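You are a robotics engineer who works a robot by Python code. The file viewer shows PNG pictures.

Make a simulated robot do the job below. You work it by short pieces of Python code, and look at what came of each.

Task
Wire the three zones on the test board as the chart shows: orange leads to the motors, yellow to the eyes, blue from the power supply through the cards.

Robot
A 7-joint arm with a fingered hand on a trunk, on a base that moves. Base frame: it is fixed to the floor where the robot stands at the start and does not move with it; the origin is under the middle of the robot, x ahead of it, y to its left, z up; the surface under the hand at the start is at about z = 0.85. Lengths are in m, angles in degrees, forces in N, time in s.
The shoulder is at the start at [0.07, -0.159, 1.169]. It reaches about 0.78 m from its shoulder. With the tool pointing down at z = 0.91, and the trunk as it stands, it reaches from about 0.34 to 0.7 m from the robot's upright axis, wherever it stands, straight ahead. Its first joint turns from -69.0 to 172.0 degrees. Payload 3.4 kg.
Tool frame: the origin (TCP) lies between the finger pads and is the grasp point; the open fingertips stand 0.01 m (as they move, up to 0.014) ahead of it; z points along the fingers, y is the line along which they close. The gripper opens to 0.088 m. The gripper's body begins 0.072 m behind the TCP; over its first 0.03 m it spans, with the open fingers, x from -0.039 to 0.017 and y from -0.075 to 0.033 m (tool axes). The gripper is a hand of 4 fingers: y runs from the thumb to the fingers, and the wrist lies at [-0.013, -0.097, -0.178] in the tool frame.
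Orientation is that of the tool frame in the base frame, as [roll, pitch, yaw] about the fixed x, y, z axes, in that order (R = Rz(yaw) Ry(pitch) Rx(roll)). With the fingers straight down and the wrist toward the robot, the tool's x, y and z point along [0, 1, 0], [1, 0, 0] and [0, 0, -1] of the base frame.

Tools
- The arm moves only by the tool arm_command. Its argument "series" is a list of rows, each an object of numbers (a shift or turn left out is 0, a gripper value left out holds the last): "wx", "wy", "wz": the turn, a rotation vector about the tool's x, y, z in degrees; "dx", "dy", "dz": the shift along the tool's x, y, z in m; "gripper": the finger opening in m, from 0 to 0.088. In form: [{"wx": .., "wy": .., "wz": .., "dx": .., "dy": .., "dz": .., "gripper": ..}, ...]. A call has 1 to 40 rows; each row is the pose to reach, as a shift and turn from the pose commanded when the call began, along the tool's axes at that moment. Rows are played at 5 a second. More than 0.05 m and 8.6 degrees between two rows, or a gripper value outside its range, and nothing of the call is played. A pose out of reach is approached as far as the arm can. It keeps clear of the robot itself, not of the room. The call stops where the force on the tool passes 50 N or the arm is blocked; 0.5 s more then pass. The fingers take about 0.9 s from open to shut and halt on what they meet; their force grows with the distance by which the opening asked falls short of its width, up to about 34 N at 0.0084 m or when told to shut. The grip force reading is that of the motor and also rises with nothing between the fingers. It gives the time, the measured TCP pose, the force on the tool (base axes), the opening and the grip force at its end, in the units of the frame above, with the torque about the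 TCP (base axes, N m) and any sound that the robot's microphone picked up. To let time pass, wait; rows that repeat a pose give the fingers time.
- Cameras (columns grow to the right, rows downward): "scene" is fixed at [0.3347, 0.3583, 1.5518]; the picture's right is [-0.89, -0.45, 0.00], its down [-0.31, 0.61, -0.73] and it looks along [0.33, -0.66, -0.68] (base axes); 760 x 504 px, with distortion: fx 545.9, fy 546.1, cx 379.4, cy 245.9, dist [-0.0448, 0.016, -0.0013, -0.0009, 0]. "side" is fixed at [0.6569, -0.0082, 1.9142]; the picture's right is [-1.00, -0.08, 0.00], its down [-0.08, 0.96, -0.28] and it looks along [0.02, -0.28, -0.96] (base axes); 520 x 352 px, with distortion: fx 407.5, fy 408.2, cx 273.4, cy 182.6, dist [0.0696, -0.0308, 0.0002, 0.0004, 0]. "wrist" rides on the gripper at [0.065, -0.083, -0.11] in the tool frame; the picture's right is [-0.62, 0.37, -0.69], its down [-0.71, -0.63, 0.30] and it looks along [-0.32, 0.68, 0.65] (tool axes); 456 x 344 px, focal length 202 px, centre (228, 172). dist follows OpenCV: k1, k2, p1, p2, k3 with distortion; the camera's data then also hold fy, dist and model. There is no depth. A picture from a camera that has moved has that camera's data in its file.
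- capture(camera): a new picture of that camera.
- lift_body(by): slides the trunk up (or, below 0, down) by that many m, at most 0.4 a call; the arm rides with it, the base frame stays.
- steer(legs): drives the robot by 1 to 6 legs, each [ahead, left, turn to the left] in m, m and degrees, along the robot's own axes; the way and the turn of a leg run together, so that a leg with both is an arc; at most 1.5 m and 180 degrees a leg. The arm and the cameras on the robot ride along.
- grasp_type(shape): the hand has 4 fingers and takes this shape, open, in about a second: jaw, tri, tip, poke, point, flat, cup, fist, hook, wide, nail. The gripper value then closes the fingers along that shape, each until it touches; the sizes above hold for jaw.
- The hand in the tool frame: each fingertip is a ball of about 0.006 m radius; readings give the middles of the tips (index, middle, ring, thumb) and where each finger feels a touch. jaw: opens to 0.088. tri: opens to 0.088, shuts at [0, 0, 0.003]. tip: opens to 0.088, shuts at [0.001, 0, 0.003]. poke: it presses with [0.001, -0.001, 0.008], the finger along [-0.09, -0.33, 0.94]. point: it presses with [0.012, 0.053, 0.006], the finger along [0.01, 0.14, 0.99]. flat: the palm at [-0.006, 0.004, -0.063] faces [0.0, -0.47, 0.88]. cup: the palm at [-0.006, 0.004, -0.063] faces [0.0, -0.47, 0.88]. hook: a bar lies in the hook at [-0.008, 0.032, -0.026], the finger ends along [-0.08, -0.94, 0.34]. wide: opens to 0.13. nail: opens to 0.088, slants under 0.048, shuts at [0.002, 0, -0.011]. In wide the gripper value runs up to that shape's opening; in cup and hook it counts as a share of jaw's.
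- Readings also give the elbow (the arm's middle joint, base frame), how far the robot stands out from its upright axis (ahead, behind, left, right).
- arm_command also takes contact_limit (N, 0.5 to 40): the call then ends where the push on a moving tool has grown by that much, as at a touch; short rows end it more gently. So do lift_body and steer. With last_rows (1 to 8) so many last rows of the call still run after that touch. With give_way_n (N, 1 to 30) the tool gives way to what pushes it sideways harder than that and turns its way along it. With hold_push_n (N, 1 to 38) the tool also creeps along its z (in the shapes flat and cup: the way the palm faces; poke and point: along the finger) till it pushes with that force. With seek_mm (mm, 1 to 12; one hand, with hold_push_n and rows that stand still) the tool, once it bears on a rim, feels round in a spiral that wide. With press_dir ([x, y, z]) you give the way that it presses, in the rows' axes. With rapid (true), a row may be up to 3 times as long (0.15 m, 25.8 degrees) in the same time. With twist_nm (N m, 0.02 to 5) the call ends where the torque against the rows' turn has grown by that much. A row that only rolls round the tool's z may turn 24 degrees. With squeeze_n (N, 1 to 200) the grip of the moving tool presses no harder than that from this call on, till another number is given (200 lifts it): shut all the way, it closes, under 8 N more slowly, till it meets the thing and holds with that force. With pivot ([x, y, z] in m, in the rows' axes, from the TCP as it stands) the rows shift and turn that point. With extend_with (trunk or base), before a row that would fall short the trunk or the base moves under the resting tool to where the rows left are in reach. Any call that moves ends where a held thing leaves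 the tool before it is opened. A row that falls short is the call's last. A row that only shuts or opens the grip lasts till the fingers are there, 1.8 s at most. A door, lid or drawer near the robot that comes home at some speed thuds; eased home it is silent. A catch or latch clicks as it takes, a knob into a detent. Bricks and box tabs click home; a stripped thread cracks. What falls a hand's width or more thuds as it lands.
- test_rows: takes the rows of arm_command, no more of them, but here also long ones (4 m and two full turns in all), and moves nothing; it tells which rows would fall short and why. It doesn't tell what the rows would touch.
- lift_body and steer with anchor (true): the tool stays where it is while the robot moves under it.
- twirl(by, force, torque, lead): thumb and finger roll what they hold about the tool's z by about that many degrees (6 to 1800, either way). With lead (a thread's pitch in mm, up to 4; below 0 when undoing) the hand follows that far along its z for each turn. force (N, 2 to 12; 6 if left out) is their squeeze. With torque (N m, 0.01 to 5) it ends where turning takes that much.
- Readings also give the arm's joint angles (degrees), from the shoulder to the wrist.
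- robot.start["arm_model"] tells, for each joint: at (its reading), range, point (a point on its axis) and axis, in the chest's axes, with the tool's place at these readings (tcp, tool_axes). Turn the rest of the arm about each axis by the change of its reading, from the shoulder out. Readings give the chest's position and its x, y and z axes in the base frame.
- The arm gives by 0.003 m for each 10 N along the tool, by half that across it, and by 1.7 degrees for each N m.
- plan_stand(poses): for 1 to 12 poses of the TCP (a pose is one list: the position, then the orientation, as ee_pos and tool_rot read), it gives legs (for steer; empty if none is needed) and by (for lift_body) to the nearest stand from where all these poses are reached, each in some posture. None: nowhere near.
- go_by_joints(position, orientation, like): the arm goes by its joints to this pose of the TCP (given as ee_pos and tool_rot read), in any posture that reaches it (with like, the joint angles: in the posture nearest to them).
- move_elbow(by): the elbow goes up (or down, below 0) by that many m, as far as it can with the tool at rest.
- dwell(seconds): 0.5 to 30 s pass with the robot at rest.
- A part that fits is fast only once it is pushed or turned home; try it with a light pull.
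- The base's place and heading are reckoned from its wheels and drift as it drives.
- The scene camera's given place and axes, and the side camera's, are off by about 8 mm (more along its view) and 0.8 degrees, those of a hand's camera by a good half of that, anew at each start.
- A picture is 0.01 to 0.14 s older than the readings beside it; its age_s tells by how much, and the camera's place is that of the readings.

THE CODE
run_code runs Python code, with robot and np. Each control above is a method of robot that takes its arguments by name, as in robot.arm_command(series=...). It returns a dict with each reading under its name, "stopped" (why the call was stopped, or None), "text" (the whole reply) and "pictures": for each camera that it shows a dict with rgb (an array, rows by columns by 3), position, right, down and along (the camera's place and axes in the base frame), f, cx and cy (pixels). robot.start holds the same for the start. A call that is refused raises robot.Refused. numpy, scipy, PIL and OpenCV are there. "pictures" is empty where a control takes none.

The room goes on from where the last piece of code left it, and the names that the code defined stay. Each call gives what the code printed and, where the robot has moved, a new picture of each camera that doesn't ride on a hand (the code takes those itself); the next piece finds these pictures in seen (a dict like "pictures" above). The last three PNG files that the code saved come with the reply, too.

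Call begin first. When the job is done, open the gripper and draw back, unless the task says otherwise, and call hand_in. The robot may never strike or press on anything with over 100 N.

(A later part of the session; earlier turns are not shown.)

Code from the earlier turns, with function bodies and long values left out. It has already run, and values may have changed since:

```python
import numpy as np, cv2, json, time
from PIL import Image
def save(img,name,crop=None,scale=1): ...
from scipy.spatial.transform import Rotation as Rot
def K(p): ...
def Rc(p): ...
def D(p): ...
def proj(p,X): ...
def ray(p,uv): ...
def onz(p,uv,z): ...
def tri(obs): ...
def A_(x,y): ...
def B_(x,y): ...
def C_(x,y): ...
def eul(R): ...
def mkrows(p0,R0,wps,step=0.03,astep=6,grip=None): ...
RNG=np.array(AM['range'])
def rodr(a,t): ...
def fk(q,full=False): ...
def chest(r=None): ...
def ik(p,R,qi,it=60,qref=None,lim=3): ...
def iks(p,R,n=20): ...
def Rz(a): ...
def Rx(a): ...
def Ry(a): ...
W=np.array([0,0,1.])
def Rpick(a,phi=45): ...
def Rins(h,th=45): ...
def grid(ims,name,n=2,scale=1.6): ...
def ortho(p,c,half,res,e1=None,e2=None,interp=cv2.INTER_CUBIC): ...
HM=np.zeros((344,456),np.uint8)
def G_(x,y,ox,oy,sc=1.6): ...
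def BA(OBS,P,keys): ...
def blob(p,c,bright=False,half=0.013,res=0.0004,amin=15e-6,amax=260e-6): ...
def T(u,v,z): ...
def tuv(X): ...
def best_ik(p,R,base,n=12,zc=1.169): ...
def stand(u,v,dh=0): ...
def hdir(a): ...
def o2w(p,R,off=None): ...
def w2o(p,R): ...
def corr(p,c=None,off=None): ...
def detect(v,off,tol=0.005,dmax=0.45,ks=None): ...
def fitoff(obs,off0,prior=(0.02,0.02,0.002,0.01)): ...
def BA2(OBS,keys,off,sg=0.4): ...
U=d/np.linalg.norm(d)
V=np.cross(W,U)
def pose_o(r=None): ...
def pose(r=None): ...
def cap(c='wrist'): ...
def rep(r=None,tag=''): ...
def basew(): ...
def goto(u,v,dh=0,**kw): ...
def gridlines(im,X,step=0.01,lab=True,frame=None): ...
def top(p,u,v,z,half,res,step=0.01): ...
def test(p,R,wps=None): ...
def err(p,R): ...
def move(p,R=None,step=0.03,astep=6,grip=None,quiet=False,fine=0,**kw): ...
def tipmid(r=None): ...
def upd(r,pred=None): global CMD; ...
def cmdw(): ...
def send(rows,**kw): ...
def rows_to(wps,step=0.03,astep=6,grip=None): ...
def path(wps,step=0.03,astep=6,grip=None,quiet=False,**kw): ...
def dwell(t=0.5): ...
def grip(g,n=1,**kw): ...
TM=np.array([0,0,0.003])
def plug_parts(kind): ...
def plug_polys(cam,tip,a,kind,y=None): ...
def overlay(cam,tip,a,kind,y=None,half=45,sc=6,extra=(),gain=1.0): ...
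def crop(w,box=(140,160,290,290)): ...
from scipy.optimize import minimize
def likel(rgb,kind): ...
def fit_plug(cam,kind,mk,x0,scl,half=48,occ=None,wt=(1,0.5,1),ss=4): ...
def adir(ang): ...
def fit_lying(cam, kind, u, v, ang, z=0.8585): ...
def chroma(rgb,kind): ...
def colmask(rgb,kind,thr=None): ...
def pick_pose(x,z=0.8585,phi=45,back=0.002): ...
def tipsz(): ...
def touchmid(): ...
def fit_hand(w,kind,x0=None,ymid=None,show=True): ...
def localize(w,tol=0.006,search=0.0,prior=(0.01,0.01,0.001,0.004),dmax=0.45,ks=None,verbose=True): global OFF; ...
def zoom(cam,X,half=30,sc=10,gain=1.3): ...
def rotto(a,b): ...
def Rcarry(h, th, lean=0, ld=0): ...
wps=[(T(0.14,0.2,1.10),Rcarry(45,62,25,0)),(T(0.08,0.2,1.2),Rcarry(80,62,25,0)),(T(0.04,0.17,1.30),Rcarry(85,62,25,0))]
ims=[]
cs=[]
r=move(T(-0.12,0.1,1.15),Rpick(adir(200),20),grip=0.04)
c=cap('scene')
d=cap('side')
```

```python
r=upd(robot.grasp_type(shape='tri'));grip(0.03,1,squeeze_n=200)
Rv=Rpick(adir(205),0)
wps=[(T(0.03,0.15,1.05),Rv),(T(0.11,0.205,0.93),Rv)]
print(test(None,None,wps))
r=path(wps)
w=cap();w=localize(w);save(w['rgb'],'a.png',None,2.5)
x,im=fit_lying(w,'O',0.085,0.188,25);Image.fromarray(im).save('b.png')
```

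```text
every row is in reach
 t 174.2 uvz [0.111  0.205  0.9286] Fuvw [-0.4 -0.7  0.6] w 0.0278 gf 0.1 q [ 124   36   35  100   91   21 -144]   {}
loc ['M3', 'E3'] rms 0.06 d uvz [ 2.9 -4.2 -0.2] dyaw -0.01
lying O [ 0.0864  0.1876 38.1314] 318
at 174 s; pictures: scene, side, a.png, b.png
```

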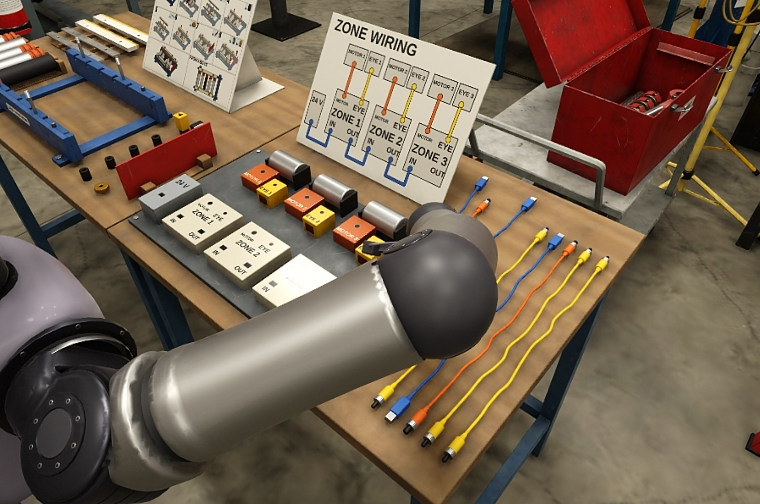

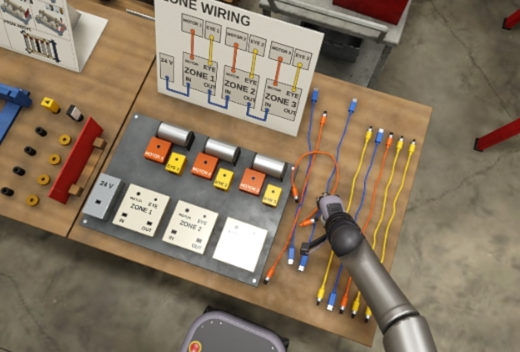

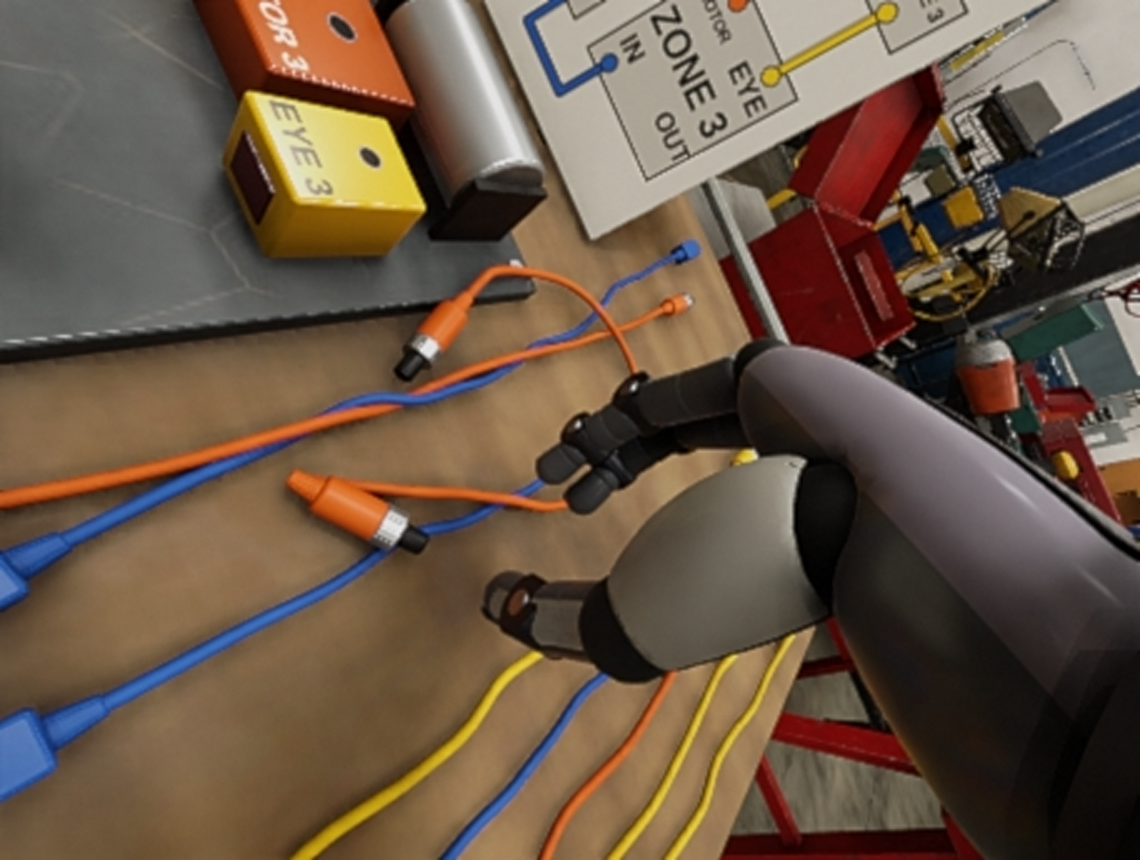

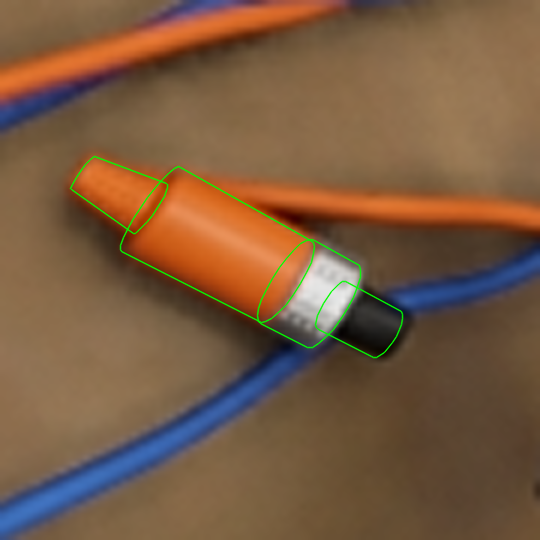

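```python
from scipy.ndimage import map_coordinates
def prep(cam):
    raw=cam.get('raw',cam)
    if 'grad' not in raw:
        f=np.sqrt(raw['rgb'].astype(np.float32)/255)*255
        f=cv2.resize(f,None,fx=3,fy=3,interpolation=cv2.INTER_CUBIC);f=cv2.GaussianBlur(f,(0,0),1.5)
        raw['grad']=np.concatenate([cv2.Sobel(f,cv2.CV_32F,1,0,ksize=3),cv2.Sobel(f,cv2.CV_32F,0,1,ksize=3)],2)*(3/8)
    return raw['grad']
def bil(G,pt):
    x=np.clip((pt[:,0]+.5)*3-.5,0,G.shape[1]-1.001);y=np.clip((pt[:,1]+.5)*3-.5,0,G.shape[0]-1.001);i=y.astype(int);j=x.astype(int);a=(y-i)[:,None];b=(x-j)[:,None]
    return G[i,j]*(1-a)*(1-b)+G[i+1,j]*a*(1-b)+G[i,j+1]*(1-a)*b+G[i+1,j+1]*a*b
def edge_score(cam,tip,a,kind,y=None,occ=None):
    G=prep(cam);ps=plug_polys(cam,tip,a,kind,y);mid=np.array([(s0+s1)/2 for _,s0,s1,_ in plug_parts(kind)])
    order=np.argsort(np.abs(mid-(tip-cam['position'])@a));done=[];tot=0
    for i in order:
        nm,A,B=ps[i];H=cv2.convexHull(np.vstack([A,B]).astype(np.float32))[:,0].astype(float)
        E=np.roll(H,-1,0)-H;l=np.linalg.norm(E,axis=1)+1e-9;N=np.c_[E[:,1],-E[:,0]]/l[:,None]
        if ((H-H.mean(0))*N).sum()<0:N=-N
        cs=np.r_[0,np.cumsum(l)];t=(np.arange(90)+.5)/90*cs[-1];k=np.searchsorted(cs,t)-1
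        pt=H[k]+E[k]*((t-cs[k])/l[k])[:,None];n=N[k];wt=np.full(90,cs[-1]/90)
        for H2,N2 in done: wt*=np.clip((((pt[:,None]-H2[None])*N2[None]).sum(2)).max(1)/0.5,0,1)
        if occ is not None: wt*=occ[np.clip(np.round(pt[:,1]).astype(int),0,occ.shape[0]-1),np.clip(np.round(pt[:,0]).astype(int),0,occ.shape[1]-1)]==0
        g=bil(G,pt);d=g[:,:3]*n[:,:1]+g[:,3:]*n[:,1:];m=np.linalg.norm(d,axis=1)/1.73
        if nm=='tip' and kind!='B': m=np.maximum(d.mean(1),0)*1.2
        tot+=(wt*np.sqrt(m+4)).sum()*(0.5 if nm=='sr' else 1)-wt.sum()*3*(0.5 if nm=='sr' else 1);done.append((H,N))
    return tot
def region_fn(cam,kind,X,half=60,occ=None,ss=3):
    c=np.round(proj(cam,X)).astype(int);X0,Y0=c-half
    im=np.pad(cam['rgb'],((400,400),(400,400),(0,0)),mode='edge')[Y0+400:Y0+400+2*half,X0+400:X0+400+2*half]
    im=cv2.resize(im,None,fx=ss,fy=ss,interpolation=cv2.INTER_LINEAR);body,grey,dark=likel(im,kind)
    L=np.stack([np.zeros_like(body),body,np.minimum(grey,-dark)*0.4,dark])
    if kind=='B': L[3]=np.minimum(grey,-dark+0.3)*0.6
    if occ is not None:
        oc=cv2.resize(np.pad(occ,400,constant_values=1)[Y0+400:Y0+400+2*half,X0+400:X0+400+2*half],None,fx=ss,fy=ss,interpolation=cv2.INTER_NEAREST)>0
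        L[:,oc&(body<0)]=0
    L=L.astype(np.float32).reshape(4,-1);ids={'tip':3,'collar':2,'body':1,'sr':1};mid=np.array([(s0+s1)/2 for _,s0,s1,_ in plug_parts(kind)])
    def f(tip,a,y=None):
        lab=np.zeros(body.shape,np.uint8);ps=plug_polys(cam,tip,a,kind,y)
        for i in np.argsort(-np.abs(mid-(tip-cam['position'])@a)):
            nm,A,B=ps[i];q=(((np.vstack([A,B])-[X0,Y0])+.5)*ss-.5)
            cv2.fillConvexPoly(lab,cv2.convexHull(np.round(q*16).astype(np.int32)),ids[nm],cv2.LINE_8,4)
        l=lab.ravel();nz=np.flatnonzero(l);return float(L[l[nz],nz].sum())/ss**2
    return f
def nm_(cost,x,sizes,fev=400):
    for sz in sizes:
        o=minimize(cost,x,method='Nelder-Mead',options=dict(initial_simplex=np.vstack([x,x+sz*np.eye(len(x))]),xatol=0.01,fatol=0.05,maxfev=fev));x=o.x
    return x,-o.fun
def fitm(cams,kind,mk,x0,scl,occ=HM,prior=None,coarse=True):
    x0=np.array(x0,float);scl=np.array(scl);tip,a,y=mk(x0)
    oc=[occ if c['cam']=='wrist' else None for c in cams]
    fs=[region_fn(c,kind,tip-a*0.022,occ=o_) for c,o_ in zip(cams,oc)]
    pr=(lambda x:0) if prior is None else prior
    def c1(x): t,a,y=mk(x0+x*scl);return -sum(f(t,a,y) for f in fs)+pr(x0+x*scl)
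    def c2(x): t,a,y=mk(x0+x*scl);return -sum(edge_score(c,t,a,kind,y,o_)+0.7*f(t,a,y) for c,o_,f in zip(cams,oc,fs))+pr(x0+x*scl)
    x=np.zeros(len(x0))
    if coarse: x,_=nm_(c1,x,(1,-0.6),250)
    x,sc=nm_(c2,x,(0.4,-0.25,0.1),250)
    return x0+x*scl,sc
def a3(ang,dip): return adir(ang)*np.cos(np.radians(dip))-W*np.sin(np.radians(dip))
def fit3d(cams,kind,uvz,ang,dip,roll=None,zfix=False):
    a0=a3(ang,dip);e1=np.cross(adir(ang),W);e2=np.cross(a0,e1);c0=T(*uvz)
    def mk(x):
        a=a0+e1*np.tan(np.radians(x[3]))+e2*np.tan(np.radians(x[4]));a/=np.linalg.norm(a)
        y=e1 if len(x)<6 else e1*np.cos(np.radians(x[5]))+e2*np.sin(np.radians(x[5]))
        y=y-a*(a@y);y/=np.linalg.norm(y)
        return c0+x[:3]+a*0.025,a,y
    n=6 if kind=='B' else 5
    pr=(lambda x:(x[2]/0.0003)**2+(x[4]/1)**2) if zfix else None
    x,sc=fitm(cams,kind,mk,[0,0,0,0,0,roll or 0][:n],[0.004]*3+[8,8,10][:n-3],prior=pr)
    tip,a,y=mk(x);c=tip-a*0.025;t=np.array([U,V,W])@a
    print('fit3d',kind,'centre',tuv(c),'ang %.1f dip %.1f'%(np.degrees(np.arctan2(t[1],t[0])),-np.degrees(np.arcsin(t[2]))),'y',np.array([U,V,W])@y,'score',round(sc))
    return dict(c=c,a=a,y=y,tip=tip,kind=kind,sc=sc),np.hstack([overlay(v,tip,a,kind,y,half=40,sc=4,gain=1.2) for v in cams])
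wa=w
r=move(T(0.04,0.28,0.93),Rpick(adir(-90),25));print(r['elbow'])
wb=cap()
F,im=fit3d([wa,wb],'O',(0.027,0.247,0.861),-55,10)
Image.fromarray(im).save('a.png');save(wb['rgb'],'b.png',None,2)
```

```text
e 91.8mm 58.6deg t 175.4 uvz [0.1037 0.2139 0.9293] Fuvw [-0.7  0.5 -0.9] w 0.0278 gf 0.1 q [  96   46   75   90   93   44 -173]   {'out of reach, approached as far as the arm can': 'row 3 (row 3: joint 7 at its end (1 is at the shoulder); short by 0.011 m and 7.0 degrees)'}
[0.4049, 0.0609, 1.1611]
fit3d O centre [0.031  0.2429 0.8692] ang -58.4 dip 7.0 y [-0.8509 -0.5253  0.0071] score 754
at 175 s; pictures: scene, side, a.png, b.png
```

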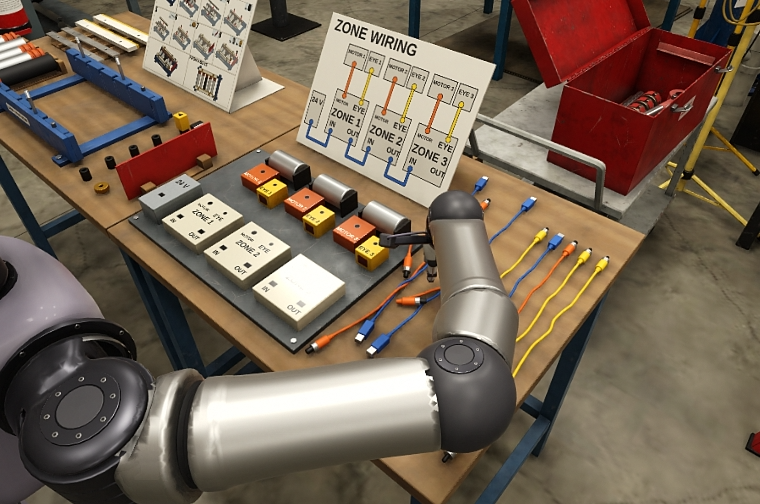

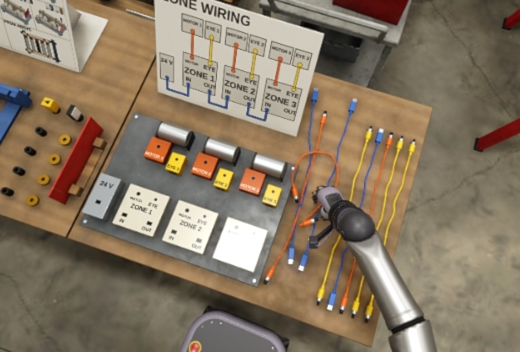

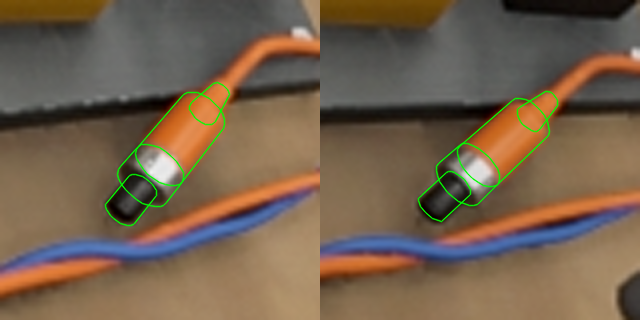

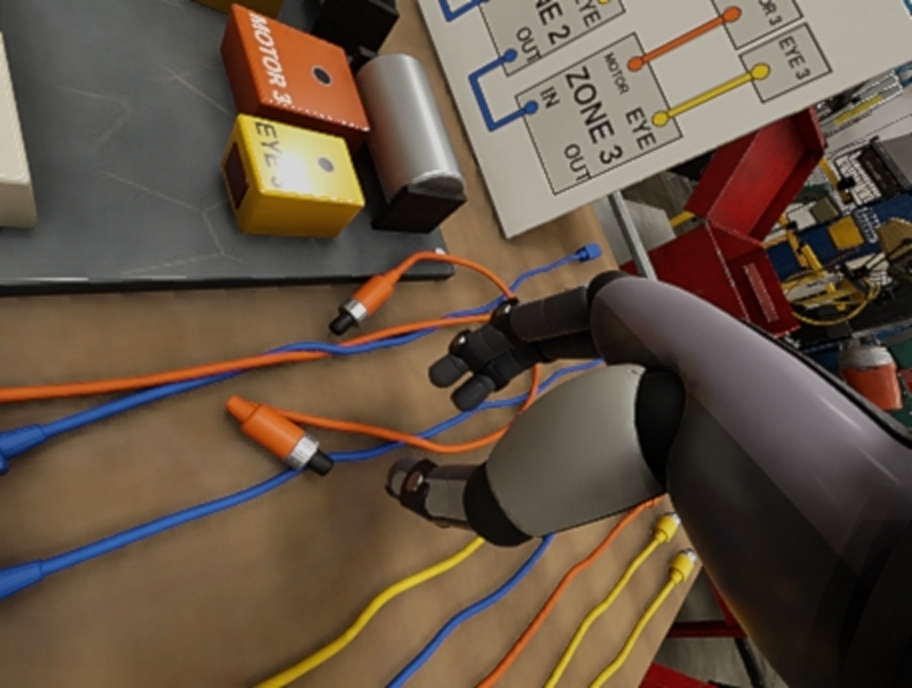

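```python
def postures(p,R,n=40):
    cp,cR=chest();po,Ro=w2o(p,R);out=[]
    for q in iks(cR.T@(po-cp),cR.T@Ro,n):
        el=fk(q,True)[2][3];m=np.minimum(q-RNG[:,0],RNG[:,1]-q)
        if el[1]<-0.17 and q[1]>5 and el[0]>-0.05 and q[0]>50 and abs(q[2])<110:
            out.append((min(m.min(),35)+0.15*m[6]+0.1*m[4]+30*min(el[2],0.1),q,el))
    out.sort(key=lambda t:-t[0]);return out
def jump(p,R,like=None):
    if like is None:
        o=postures(p,R);like=o[0][1]
    po,Ro=w2o(p,R)
    r=upd(robot.go_by_joints(position=[float(t) for t in po],orientation=[float(t) for t in eul(Ro)],like=[float(t) for t in like]));rep(r,'jump');return r
p,R=cmdw();r=path([(p+0.13*W-0.05*V,R)])
for o in postures(T(0.08,0.2,1.05),Rpick(adir(-90),25))[:6]: print(round(o[0]),np.round(o[1]),o[2])
r=jump(T(0.08,0.2,1.05),Rpick(adir(-90),25))
r=move(T(0.04,0.28,0.94),Rpick(adir(-90),25))
wb=cap();wb=localize(wb)
F,im=fit3d([wa,wb],'O',(0.029,0.245,0.865),-58,8)
Image.fromarray(im).save('a.png');save(wb['rgb'],'b.png',None,2)
```

```text
t 177.0 uvz [0.1021 0.1638 1.0596] Fuvw [-0.4 -0.4  0.2] w 0.0278 gf 0.0 q [ 109   53   82  102   98   60 -166]   {}
Traceback (most recent call last):
  File "code34", line 16, in <module>
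    r=jump(T(0.08,0.2,1.05),Rpick(adir(-90),25))
  File "code34", line 11, in jump
    o=postures(p,R);like=o[0][1]
                         ~^^^
IndexError: list index out of range
at 177 s; pictures: scene, side
```

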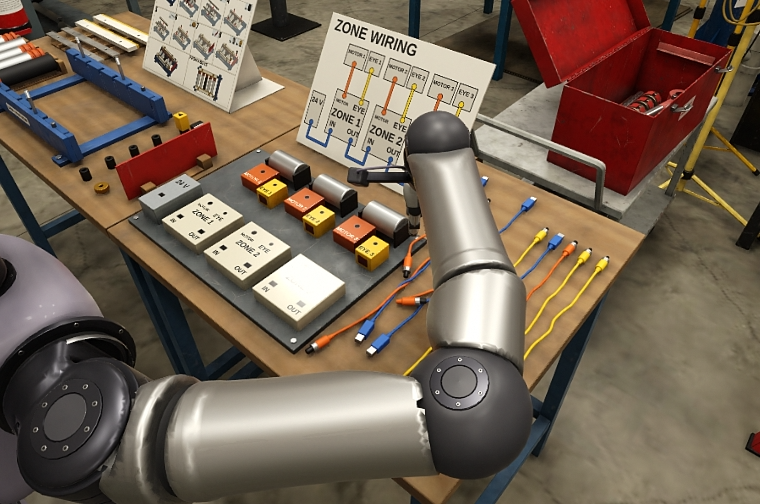

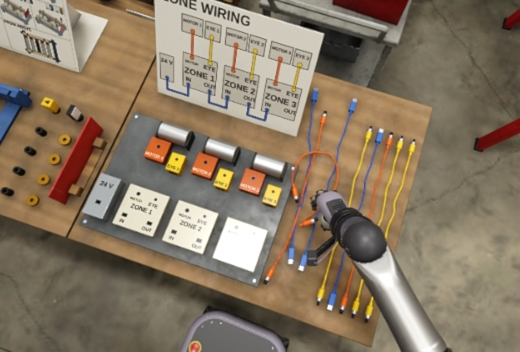

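```python
Rv=Rpick(adir(122),0)
for o in postures(T(0.03,0.24,1.0),Rv)[:4]: print(round(o[0]),np.round(o[1]),o[2])
wps=[(T(0.06,0.2,1.05),Rv),(T(0.05,0.21,0.95),Rv)]
print(test(None,None,wps))
r=path(wps)
wb=cap();wb=localize(wb)
F,im=fit3d([wa,wb],'O',(0.029,0.245,0.865),-58,8)
Image.fromarray(im).save('a.png');save(wb['rgb'],'b.png',None,2)
```

```text
43 [102.   9.  76.  68.  71.  98. -68.] [ 0.3459 -0.1719  0.0519]
43 [102.   9.  77.  68.  71.  98. -68.] [ 0.3461 -0.1721  0.0512]
39 [ 97.  10.  85.  68.  63. 103. -70.] [ 0.3488 -0.1755  0.031 ]
38 [ 96.  10.  87.  68.  61. 104. -71.] [ 0.3493 -0.1759  0.0258]
every row is in reach
 t 181.7 uvz [0.0509 0.2126 0.9499] Fuvw [ 0.6 -0.9 -0.1] w 0.0278 gf 0.1 q [104  14  66  80  75  92 -59]   {}
localize: too few ['E3']
fit3d O centre [0.0284 0.2473 0.8643] ang -57.9 dip 11.3 y [-0.8473 -0.5311 -0.0003] score 886
at 182 s; pictures: scene, side, a.png, b.png
```

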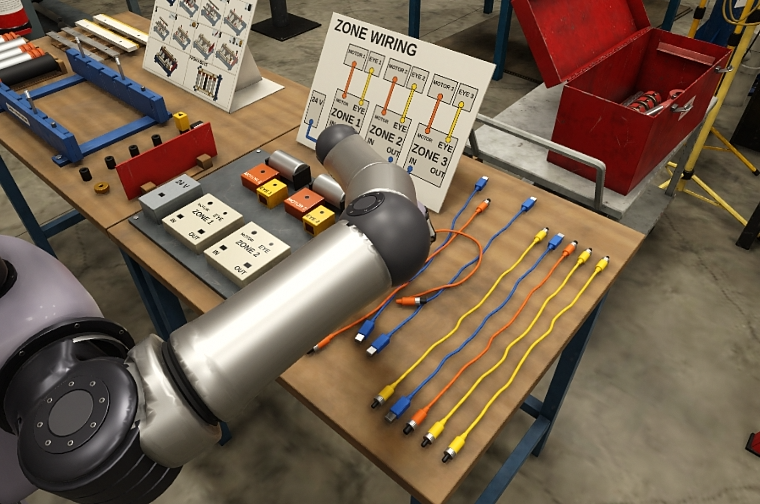

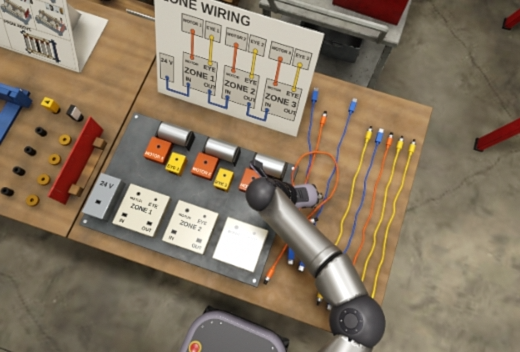

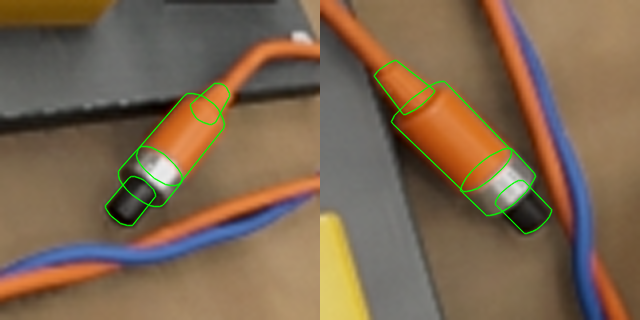

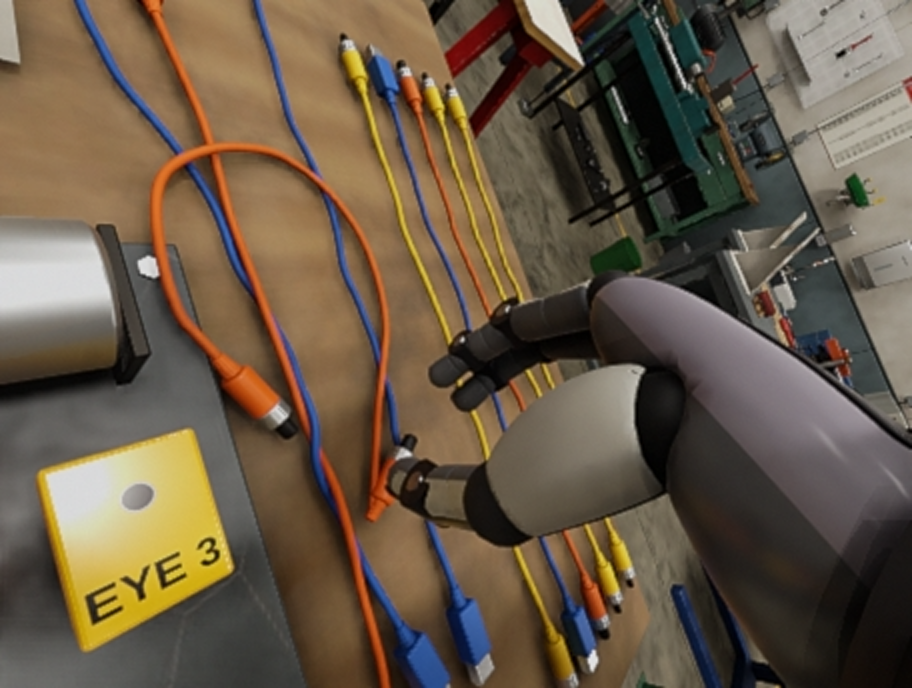

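```python
a=F['a'];Rg=Rpick(adir(122),0);Rg=rotto(Rg[:,0],-a)@Rg
g=F['c']+0.004*a-Rg@TM
r=move(g+0.035*W,Rg,grip=0.021)
r=move(g-0.002*W,Rg,step=0.004,contact_limit=2.5);print(r['fingertips'],tipsz())
w0=cap()
r=grip(0.0,1,squeeze_n=8);rep(r);print(r['fingertips']);w1=cap()
p,R=cmdw();r=path([(p+0.03*W+0.005*U,R)],step=0.006);w2=cap()
grid([crop(v) for v in (w0,w1,w2)],'a.png',3,3)
```

```text
e 1.0mm 0.2deg t 182.8 uvz [0.0299 0.2439 0.9018] Fuvw [-0.4 -0.5 -0.5] w 0.0203 gf 0.0 q [ 98  12  64  77  66  80 -49]   {}
e 8.6mm 0.4deg t 185.3 uvz [0.0301 0.2437 0.873 ] Fuvw [-0.5  0.8  0.4] w 0.0216 gf 0.0 q [ 95  11  62  76  64  78 -47] STOP: stopped in row 10: the force on the tool changed by as much as was asked; the commanded pose now lies on the row's line, as far along as the tool got {'stopped in row 10': "the force on the tool changed by as much as was asked; the commanded pose now lies on the row's line, as far along as the tool got"}
[[0.0076, 0.0178, 0.0035], [-0.0068, 0.0159, 0.0031], [-0.0208, -0.007, -0.0475], [0.0003, -0.0175, 0.0025]] [array([0.0407, 0.2601, 0.871 ]), array([0.0148, 0.235 , 0.8707])]
 t 186.7 uvz [0.0307 0.2438 0.874 ] Fuvw [ 1.4 -1.3  2.7] w 0.0021 gf 4.7 q [ 95  11  62  76  64  78 -47]   {'mean force': [-0.28, 0.18, 0.82], 'touch': [None, [-0.002, 0.0042, 0.01], None, [-0.0029, -0.0037, 0.0074]]}
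[[0.0069, 0.004, 0.0013], [-0.0072, 0.0059, 0.0028], [-0.0211, -0.0053, -0.0495], [0.0003, -0.0041, 0.0015]]
 t 187.6 uvz [0.032  0.2433 0.8796] Fuvw [ 0.1 -0.2 -0.7] w 0.0016 gf 8.0 q [ 96  11  62  76  65  78 -48] STOP: stopped in row 3: the held thing left the tool; the commanded pose is now the measured one {'stopped in row 3': 'the held thing left the tool; the commanded pose is now the measured one'}
at 188 s; pictures: scene, side, a.png
```

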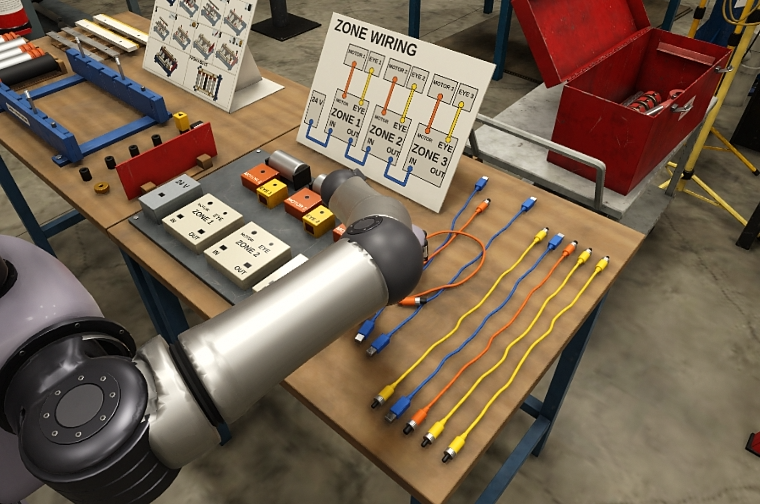

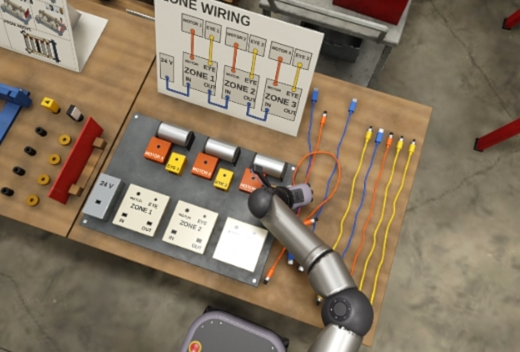

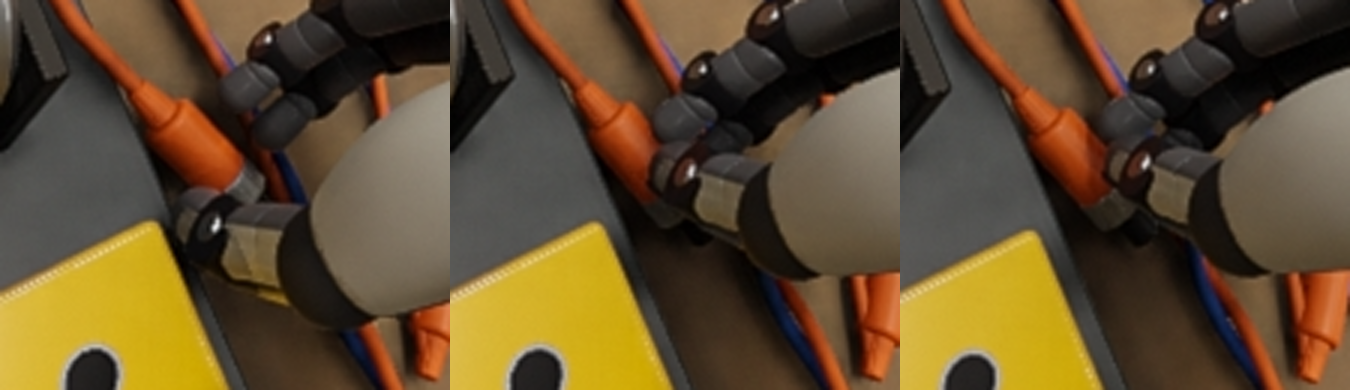

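```python
grip(0.025);p,R=cmdw();r=path([(p+0.04*W+0.015*U-0.02*V,R)]);wa=cap()
r=move(T(0.08,0.25,0.93),Rpick(adir(165),10));wb=cap()
F,im=fit3d([wa,wb],'O',(0.028,0.247,0.864),-62,10);Image.fromarray(im).save('b.png')
a=F['a'];Rg=Rpick(-a*[1,1,0],0);Rg=rotto(Rg[:,0],-a)@Rg
Rg2=Rg@Rx(20);print(np.array([U,V,W])@Rg2[:,1])
if Rg2[2,1]>0: Rg2=Rg@Rx(-20)
Rg=Rg2;g=F['c']-0.006*a-Rg@TM
print(test(None,None,[(g-0.035*Rg[:,2],Rg),(g,Rg)]))
r=move(g-0.035*Rg[:,2],Rg,grip=0.021)
r=move(g+0.002*Rg[:,2],Rg,step=0.004,contact_limit=2.5);print(r['fingertips'],tipsz(),tuv(F['c']-0.006*a))
w0=cap();save(crop(w0),'a.png',None,4)
```

```text
t 189.8 uvz [0.0494 0.2238 0.9194] Fuvw [ 0.2 -0.2  0.3] w 0.0234 gf 0.1 q [102  18  63  88  66  82 -46]   {}
e 1.1mm 0.2deg t 191.9 uvz [0.0797 0.2509 0.9294] Fuvw [-0.   0.2  0.7] w 0.0234 gf 0.2 q [105  33  61  91  63  51 -91]   {}
fit3d O centre [0.0289 0.2482 0.8635] ang -63.8 dip 9.2 y [-0.8968 -0.4424  0.005 ] score 1138
[ 0.8188  0.4644 -0.3376]
every row is in reach
e 2.2mm 0.2deg t 194.2 uvz [0.0394 0.2543 0.8978] Fuvw [0.2 1.4 0. ] w 0.0219 gf 0.0 q [ 97  16  66  67  85  71 -63]   {}
e 5.6mm 0.3deg t 196.9 uvz [0.03   0.253  0.8699] Fuvw [1.7 0.7 1. ] w 0.0216 gf 0.0 q [ 94  13  65  65  83  69 -62] STOP: stopped in row 10: the force on the tool changed by as much as was asked; the commanded pose now lies on the row's line, as far along as the tool got {'stopped in row 10': "the force on the tool changed by as much as was asked; the commanded pose now lies on the row's line, as far along as the tool got"}
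[[0.0072, 0.0164, 0.0037], [-0.0069, 0.016, 0.0026], [-0.0206, -0.0066, -0.0464], [0.0001, -0.0171, 0.0028]] [array([0.039 , 0.2669, 0.8621]), array([0.0149, 0.2451, 0.873 ])] [0.0263 0.2535 0.8644]
at 197 s; pictures: scene, side, b.png, a.png
```

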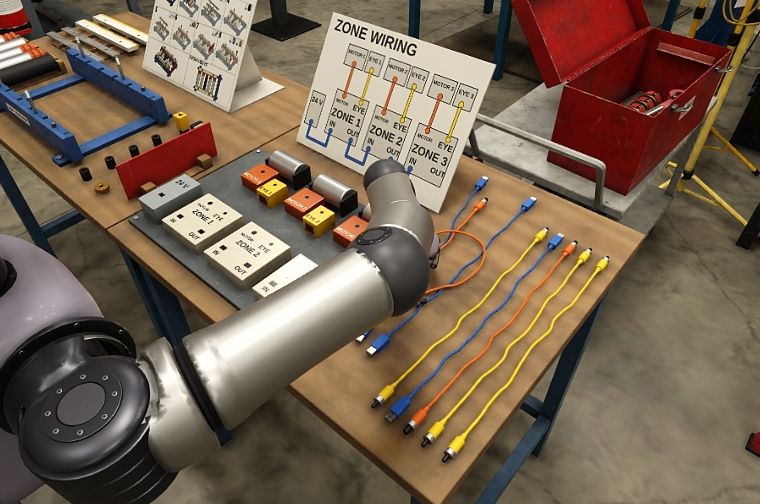

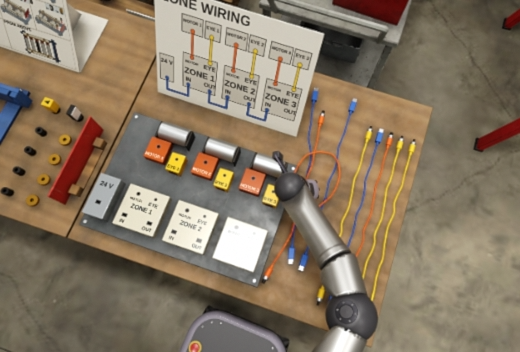

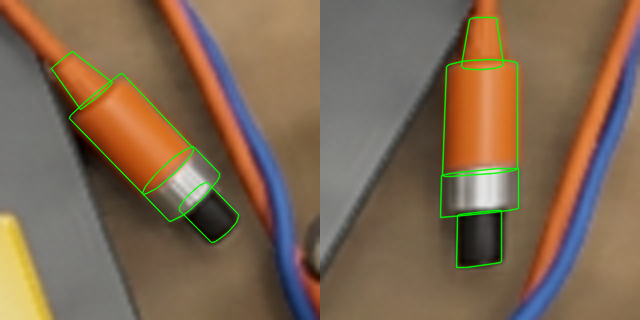

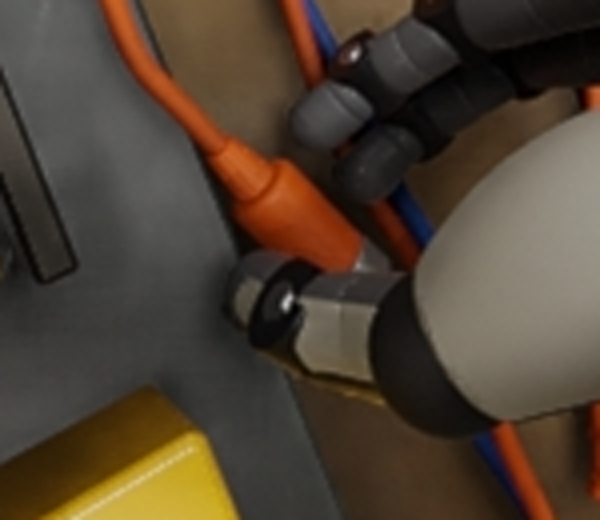

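```python
p,R=cmdw();r=path([(p-0.003*W+0.001*U,R)],step=0.001,contact_limit=4);print(tipsz())
r=grip(0.0,1,squeeze_n=7);rep(r);print(r['fingertips']);w1=cap()
p,R=cmdw();r=path([(p+0.03*W+0.008*U,R)],step=0.006);w2=cap()
grid([crop(v) for v in (w1,w2)],'a.png',3,3)
```

```text
t 197.9 uvz [0.0304 0.2525 0.8694] Fuvw [ 2.9 -1.3  3.6] w 0.0213 gf 0.1 q [ 94  13  65  65  83  69 -62]   {}
[array([0.0394, 0.2665, 0.8616]), array([0.0153, 0.2447, 0.8725])]
 t 199.1 uvz [0.029  0.2542 0.8692] Fuvw [1.6 1.3 3.2] w 0.0075 gf 4.7 q [ 94  13  65  65  83  69 -62]   {'mean force': [-2.06, -0.32, 3.09], 'touch': [[0.0069, 0.0074, 0.0059], [-0.008, 0.0059, 0.0045], None, [0.0006, -0.0068, 0.0054]]}
[[0.0068, 0.0096, 0.0047], [-0.0084, 0.0097, 0.0027], [-0.0214, -0.0059, -0.0486], [-0.0004, -0.0114, 0.0023]]
 t 200.5 uvz [0.0326 0.2535 0.8822] Fuvw [-1.2  0.2  1.1] w 0.0037 gf 7.6 q [ 95  14  66  66  84  70 -62] STOP: stopped in row 5: the held thing left the tool; the commanded pose is now the measured one {'stopped in row 5': 'the held thing left the tool; the commanded pose is now the measured one'}
at 201 s; pictures: scene, side, a.png
```

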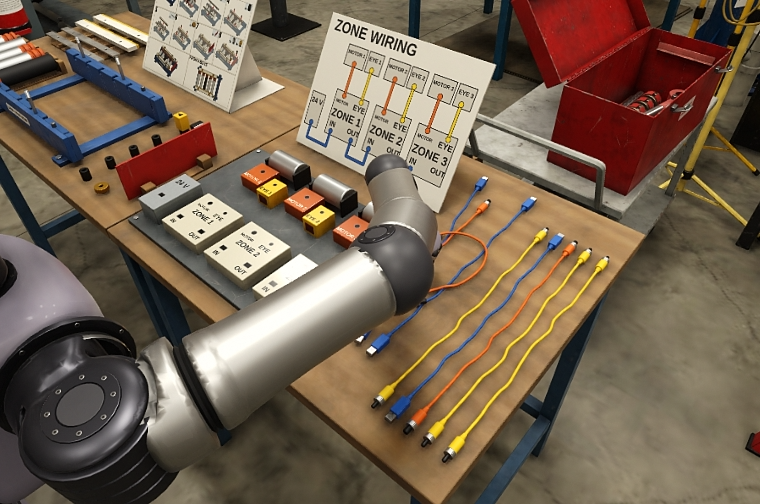

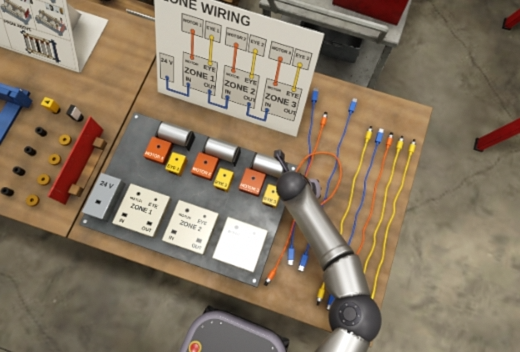

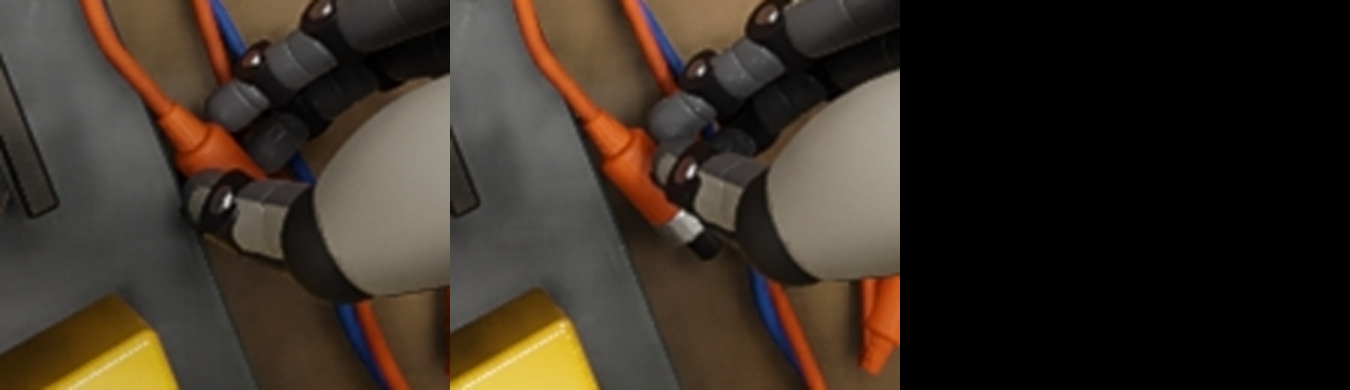

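```python
grip(0.025);p,R=cmdw();r=path([(p+0.13*W,R)])
r=move(T(0.08,0.1,1.05),Rpick(adir(150),0))
r=upd(robot.grasp_type(shape='tip'));grip(0.022)
r=jump(T(0.1,0.06,1.03),Rpick(-V,20))
goto(0.08,-0.36)
r=move(T(0.10,0.08,0.95),Rpick(-V,30));w=cap();w=localize(w,search=0.012)
Rp=Rpick(-V,30)
r=move(T(0.235,0.075,0.91),Rp);w=cap()
F,im=fit3d([w],'O',(0.228,0.022,0.8585),-90,0,zfix=True);Image.fromarray(np.hstack([cv2.resize(im,(516,516)),cv2.resize(w['rgb'],(684,516))])).save('a.png')
```

```text
t 203.0 uvz [0.0316 0.2511 1.0093] Fuvw [ 1.   0.2 -0.7] w 0.0244 gf 0.1 q [108  16  71  68  92  82 -67]   {}
e 1.4mm 0.5deg t 204.8 uvz [0.0811 0.1002 1.0491] Fuvw [-0.   0.6 -0.3] w 0.0244 gf 0.1 q [127  38  67 122  78  87 -72]   {}
jump t 211.6 uvz [0.1    0.0611 1.0307] Fuvw [0.  0.  0.5] w 0.0235 gf 0.0 q [121  48  56  95 -28 -73 -57]   {}
base [ 0.0772 -0.3624  0.    ] -107.20305879573819 None
e 1.1mm 0.3deg t 215.0 uvz [0.0991 0.0804 0.9495] Fuvw [-0.2  0.3  0.2] w 0.0235 gf 0.1 q [104  26  58  77 -21 -70 -58]   {}
loc ['Z2M', 'Z2E', 'Z2I', 'Z2O', 'Z3I', 'Z3O'] rms 0.11 d uvz [ 0.9  3.3 -1.4] dyaw -0.00
e 1.8mm 0.3deg t 216.5 uvz [0.2341 0.0735 0.9097] Fuvw [ 0.  -0.6 -0.1] w 0.0235 gf 0.0 q [102  41  52  76 -25 -78 -71]   {}
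fit3d O centre [0.23   0.0218 0.8586] ang -89.5 dip -0.9 y [-1.     -0.0082  0.0001] score 521
at 217 s; pictures: scene, side, a.png
```

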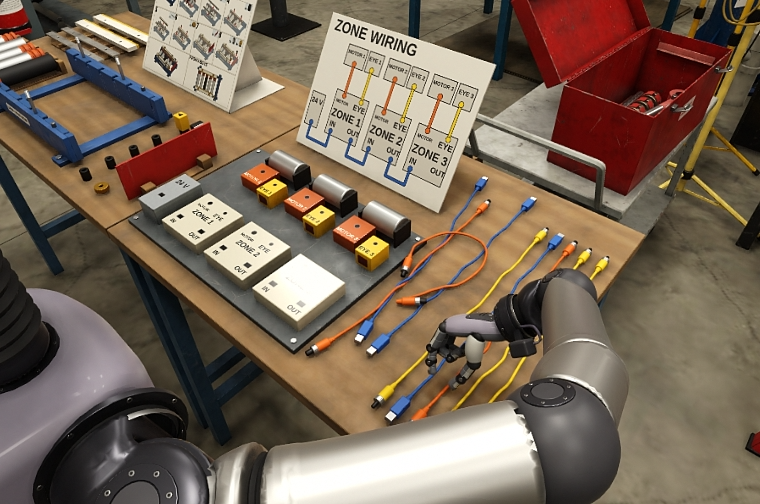

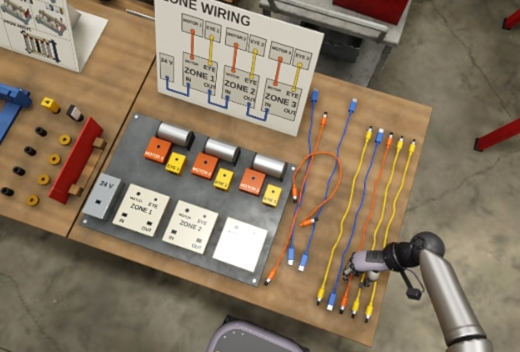

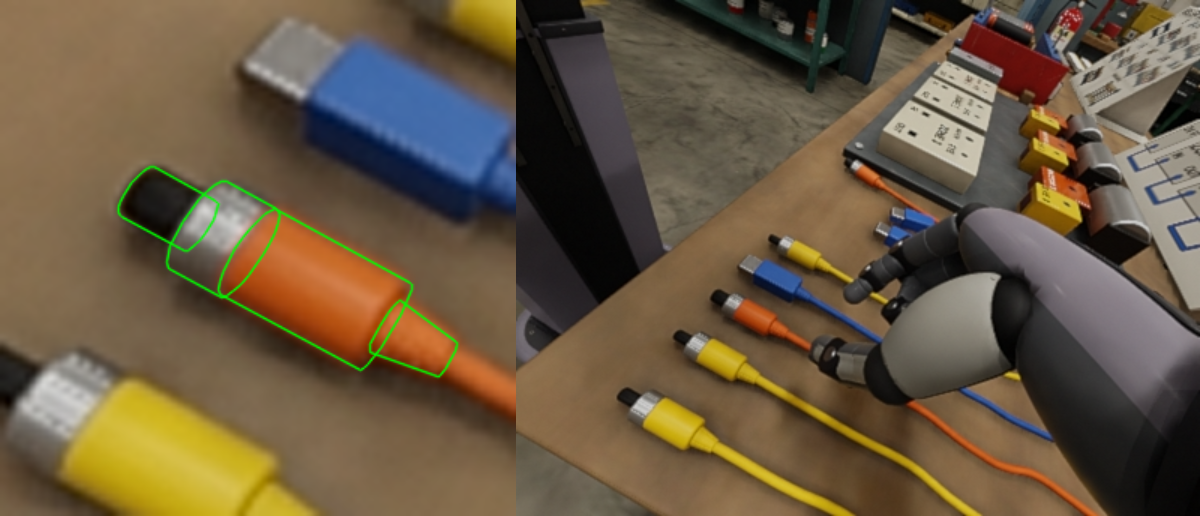

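```python
def slide_grab(F,phi=30,s=0.046,op=0.018,zs=0.8515):
    a=F['a']*[1,1,0];a/=np.linalg.norm(a);R=Rpick(a,phi);g=F['tip']-F['a']*s;g[2]=zs+0.007;g=g-R@TM
    move(g+0.025*W,R,grip=op,quiet=True)
    r=move(g-0.004*W,R,step=0.004,contact_limit=2.5,quiet=True);print(r['stopped'] is not None,tipsz())
    r=grip(0.001,1,squeeze_n=4);rep(r)
    return R
Rp=slide_grab(F);w1=cap()
p,R=cmdw();t=tuv(p)
r=path([(p+0.0015*W,R),(T(t[0],-0.066,p[2]+0.002),R)],step=0.008);w2=cap()
grip(0.022);p,R=cmdw();r=path([(p+0.04*W+0.03*V,R)],step=0.015);dwell(1);wa=cap()
grid([crop(w1),crop(w2)],'b.png',2,3);save(wa['rgb'],'a.png',None,2)
```

```text
True [array([0.2155, 0.0429, 0.858 ]), array([0.2454, 0.0434, 0.8585])]
 t 220.7 uvz [0.2311 0.0454 0.8622] Fuvw [-0.6  0.4  1.4] w 0.0004 gf 4.2 q [ 99  43  50  82 -28 -71 -73]   {'mean force': [0.24, -0.17, 0.82], 'touch': [[0.001, 0.0027, 0.005], None, None, [-0.0009, -0.0059, 0.0052]]}
 t 224.4 uvz [ 0.2297 -0.066   0.8638] Fuvw [-0.5  0.6 -0.5] w 0.0004 gf 4.4 q [110  60  39 113 -38 -58 -65]   {'touch': [[0.0009, 0.0015, 0.0052], None, None, [-0.0001, -0.0042, 0.006]]}
 t 226.8 uvz [ 0.2308 -0.0368  0.9007] Fuvw [ 0.2 -0.2 -0.2] w 0.0224 gf 0.1 q [113  58  44 108 -35 -65 -63]   {}
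at 228 s; pictures: scene, side, b.png, a.png
```

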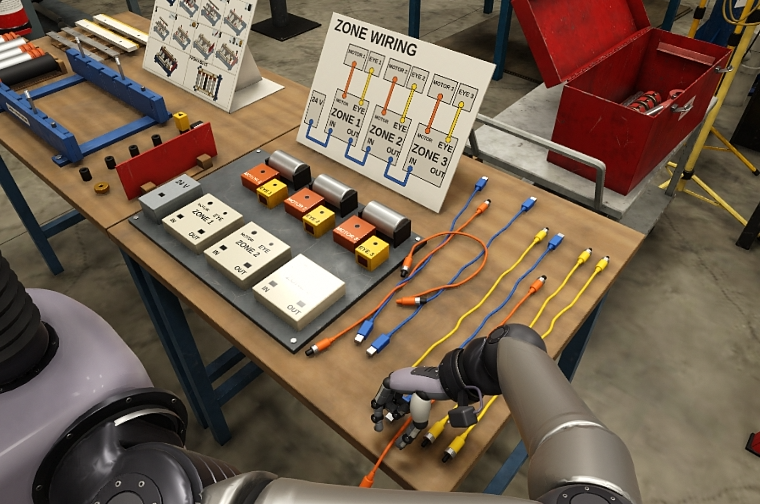

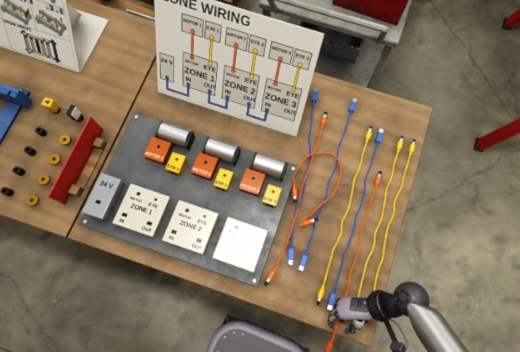

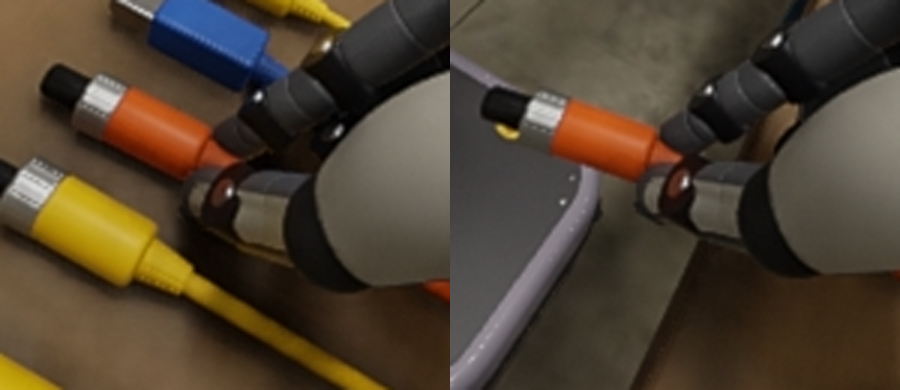

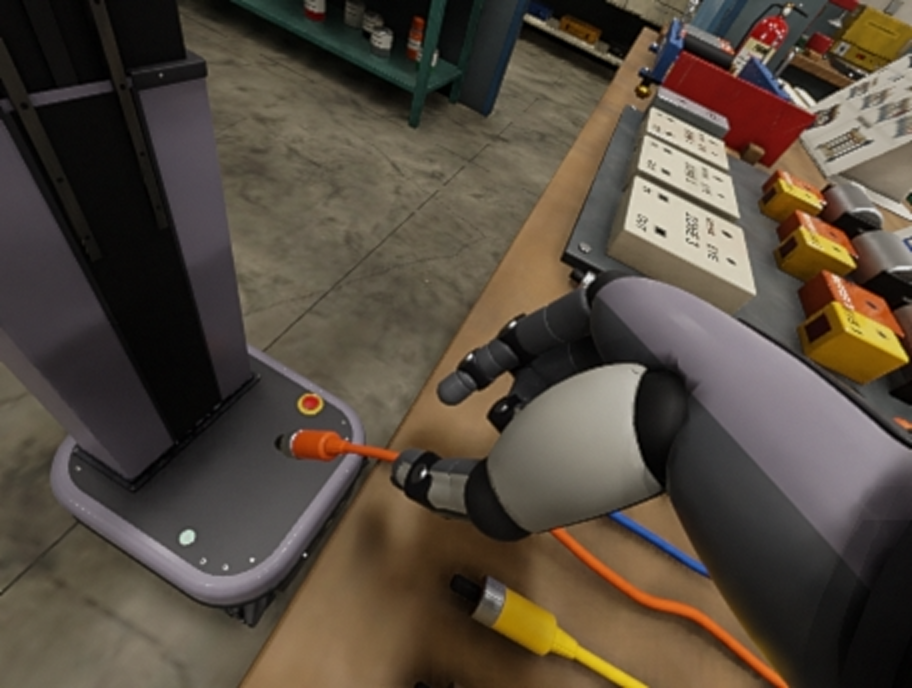

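```python
r=move(T(0.23,-0.06,0.93),Rpick(-V,10))
r=upd(robot.grasp_type(shape='tri'));grip(0.03)
r=move(T(0.28,-0.06,0.89),Rpick(-V,0));wb=cap()
r=move(T(0.20,-0.07,0.90),Rpick(adir(-120),10));wc=cap()
F,im=fit3d([wa,wb,wc],'O',(0.23,-0.088,0.838),-90,35);Image.fromarray(im).save('b.png');grid([wb['rgb'],wc['rgb']],'a.png',2,1.4)
```

```text
e 2.5mm 0.3deg t 229.2 uvz [ 0.2315 -0.0582  0.9291] Fuvw [-0.2 -0.6 -0.6] w 0.0224 gf 0.0 q [129  76  39 130 -54 -57 -56]   {}
e 2.3mm 0.2deg t 233.1 uvz [ 0.2779 -0.0609  0.89  ] Fuvw [-0.2 -0.   0.4] w 0.03 gf 0.0 q [130  94  35 131 -69 -61 -65]   {}
e 2.2mm 0.3deg t 235.1 uvz [ 0.1986 -0.0716  0.8996] Fuvw [ 0.5 -0.3  0.4] w 0.03 gf 0.0 q [128  86  33 144 -88 -41 -10]   {}
fit3d O centre [ 0.2287 -0.0871  0.8254] ang -90.0 dip 44.9 y [-1.      0.0002  0.0002] score 1237
at 235 s; pictures: scene, side, b.png, a.png
```

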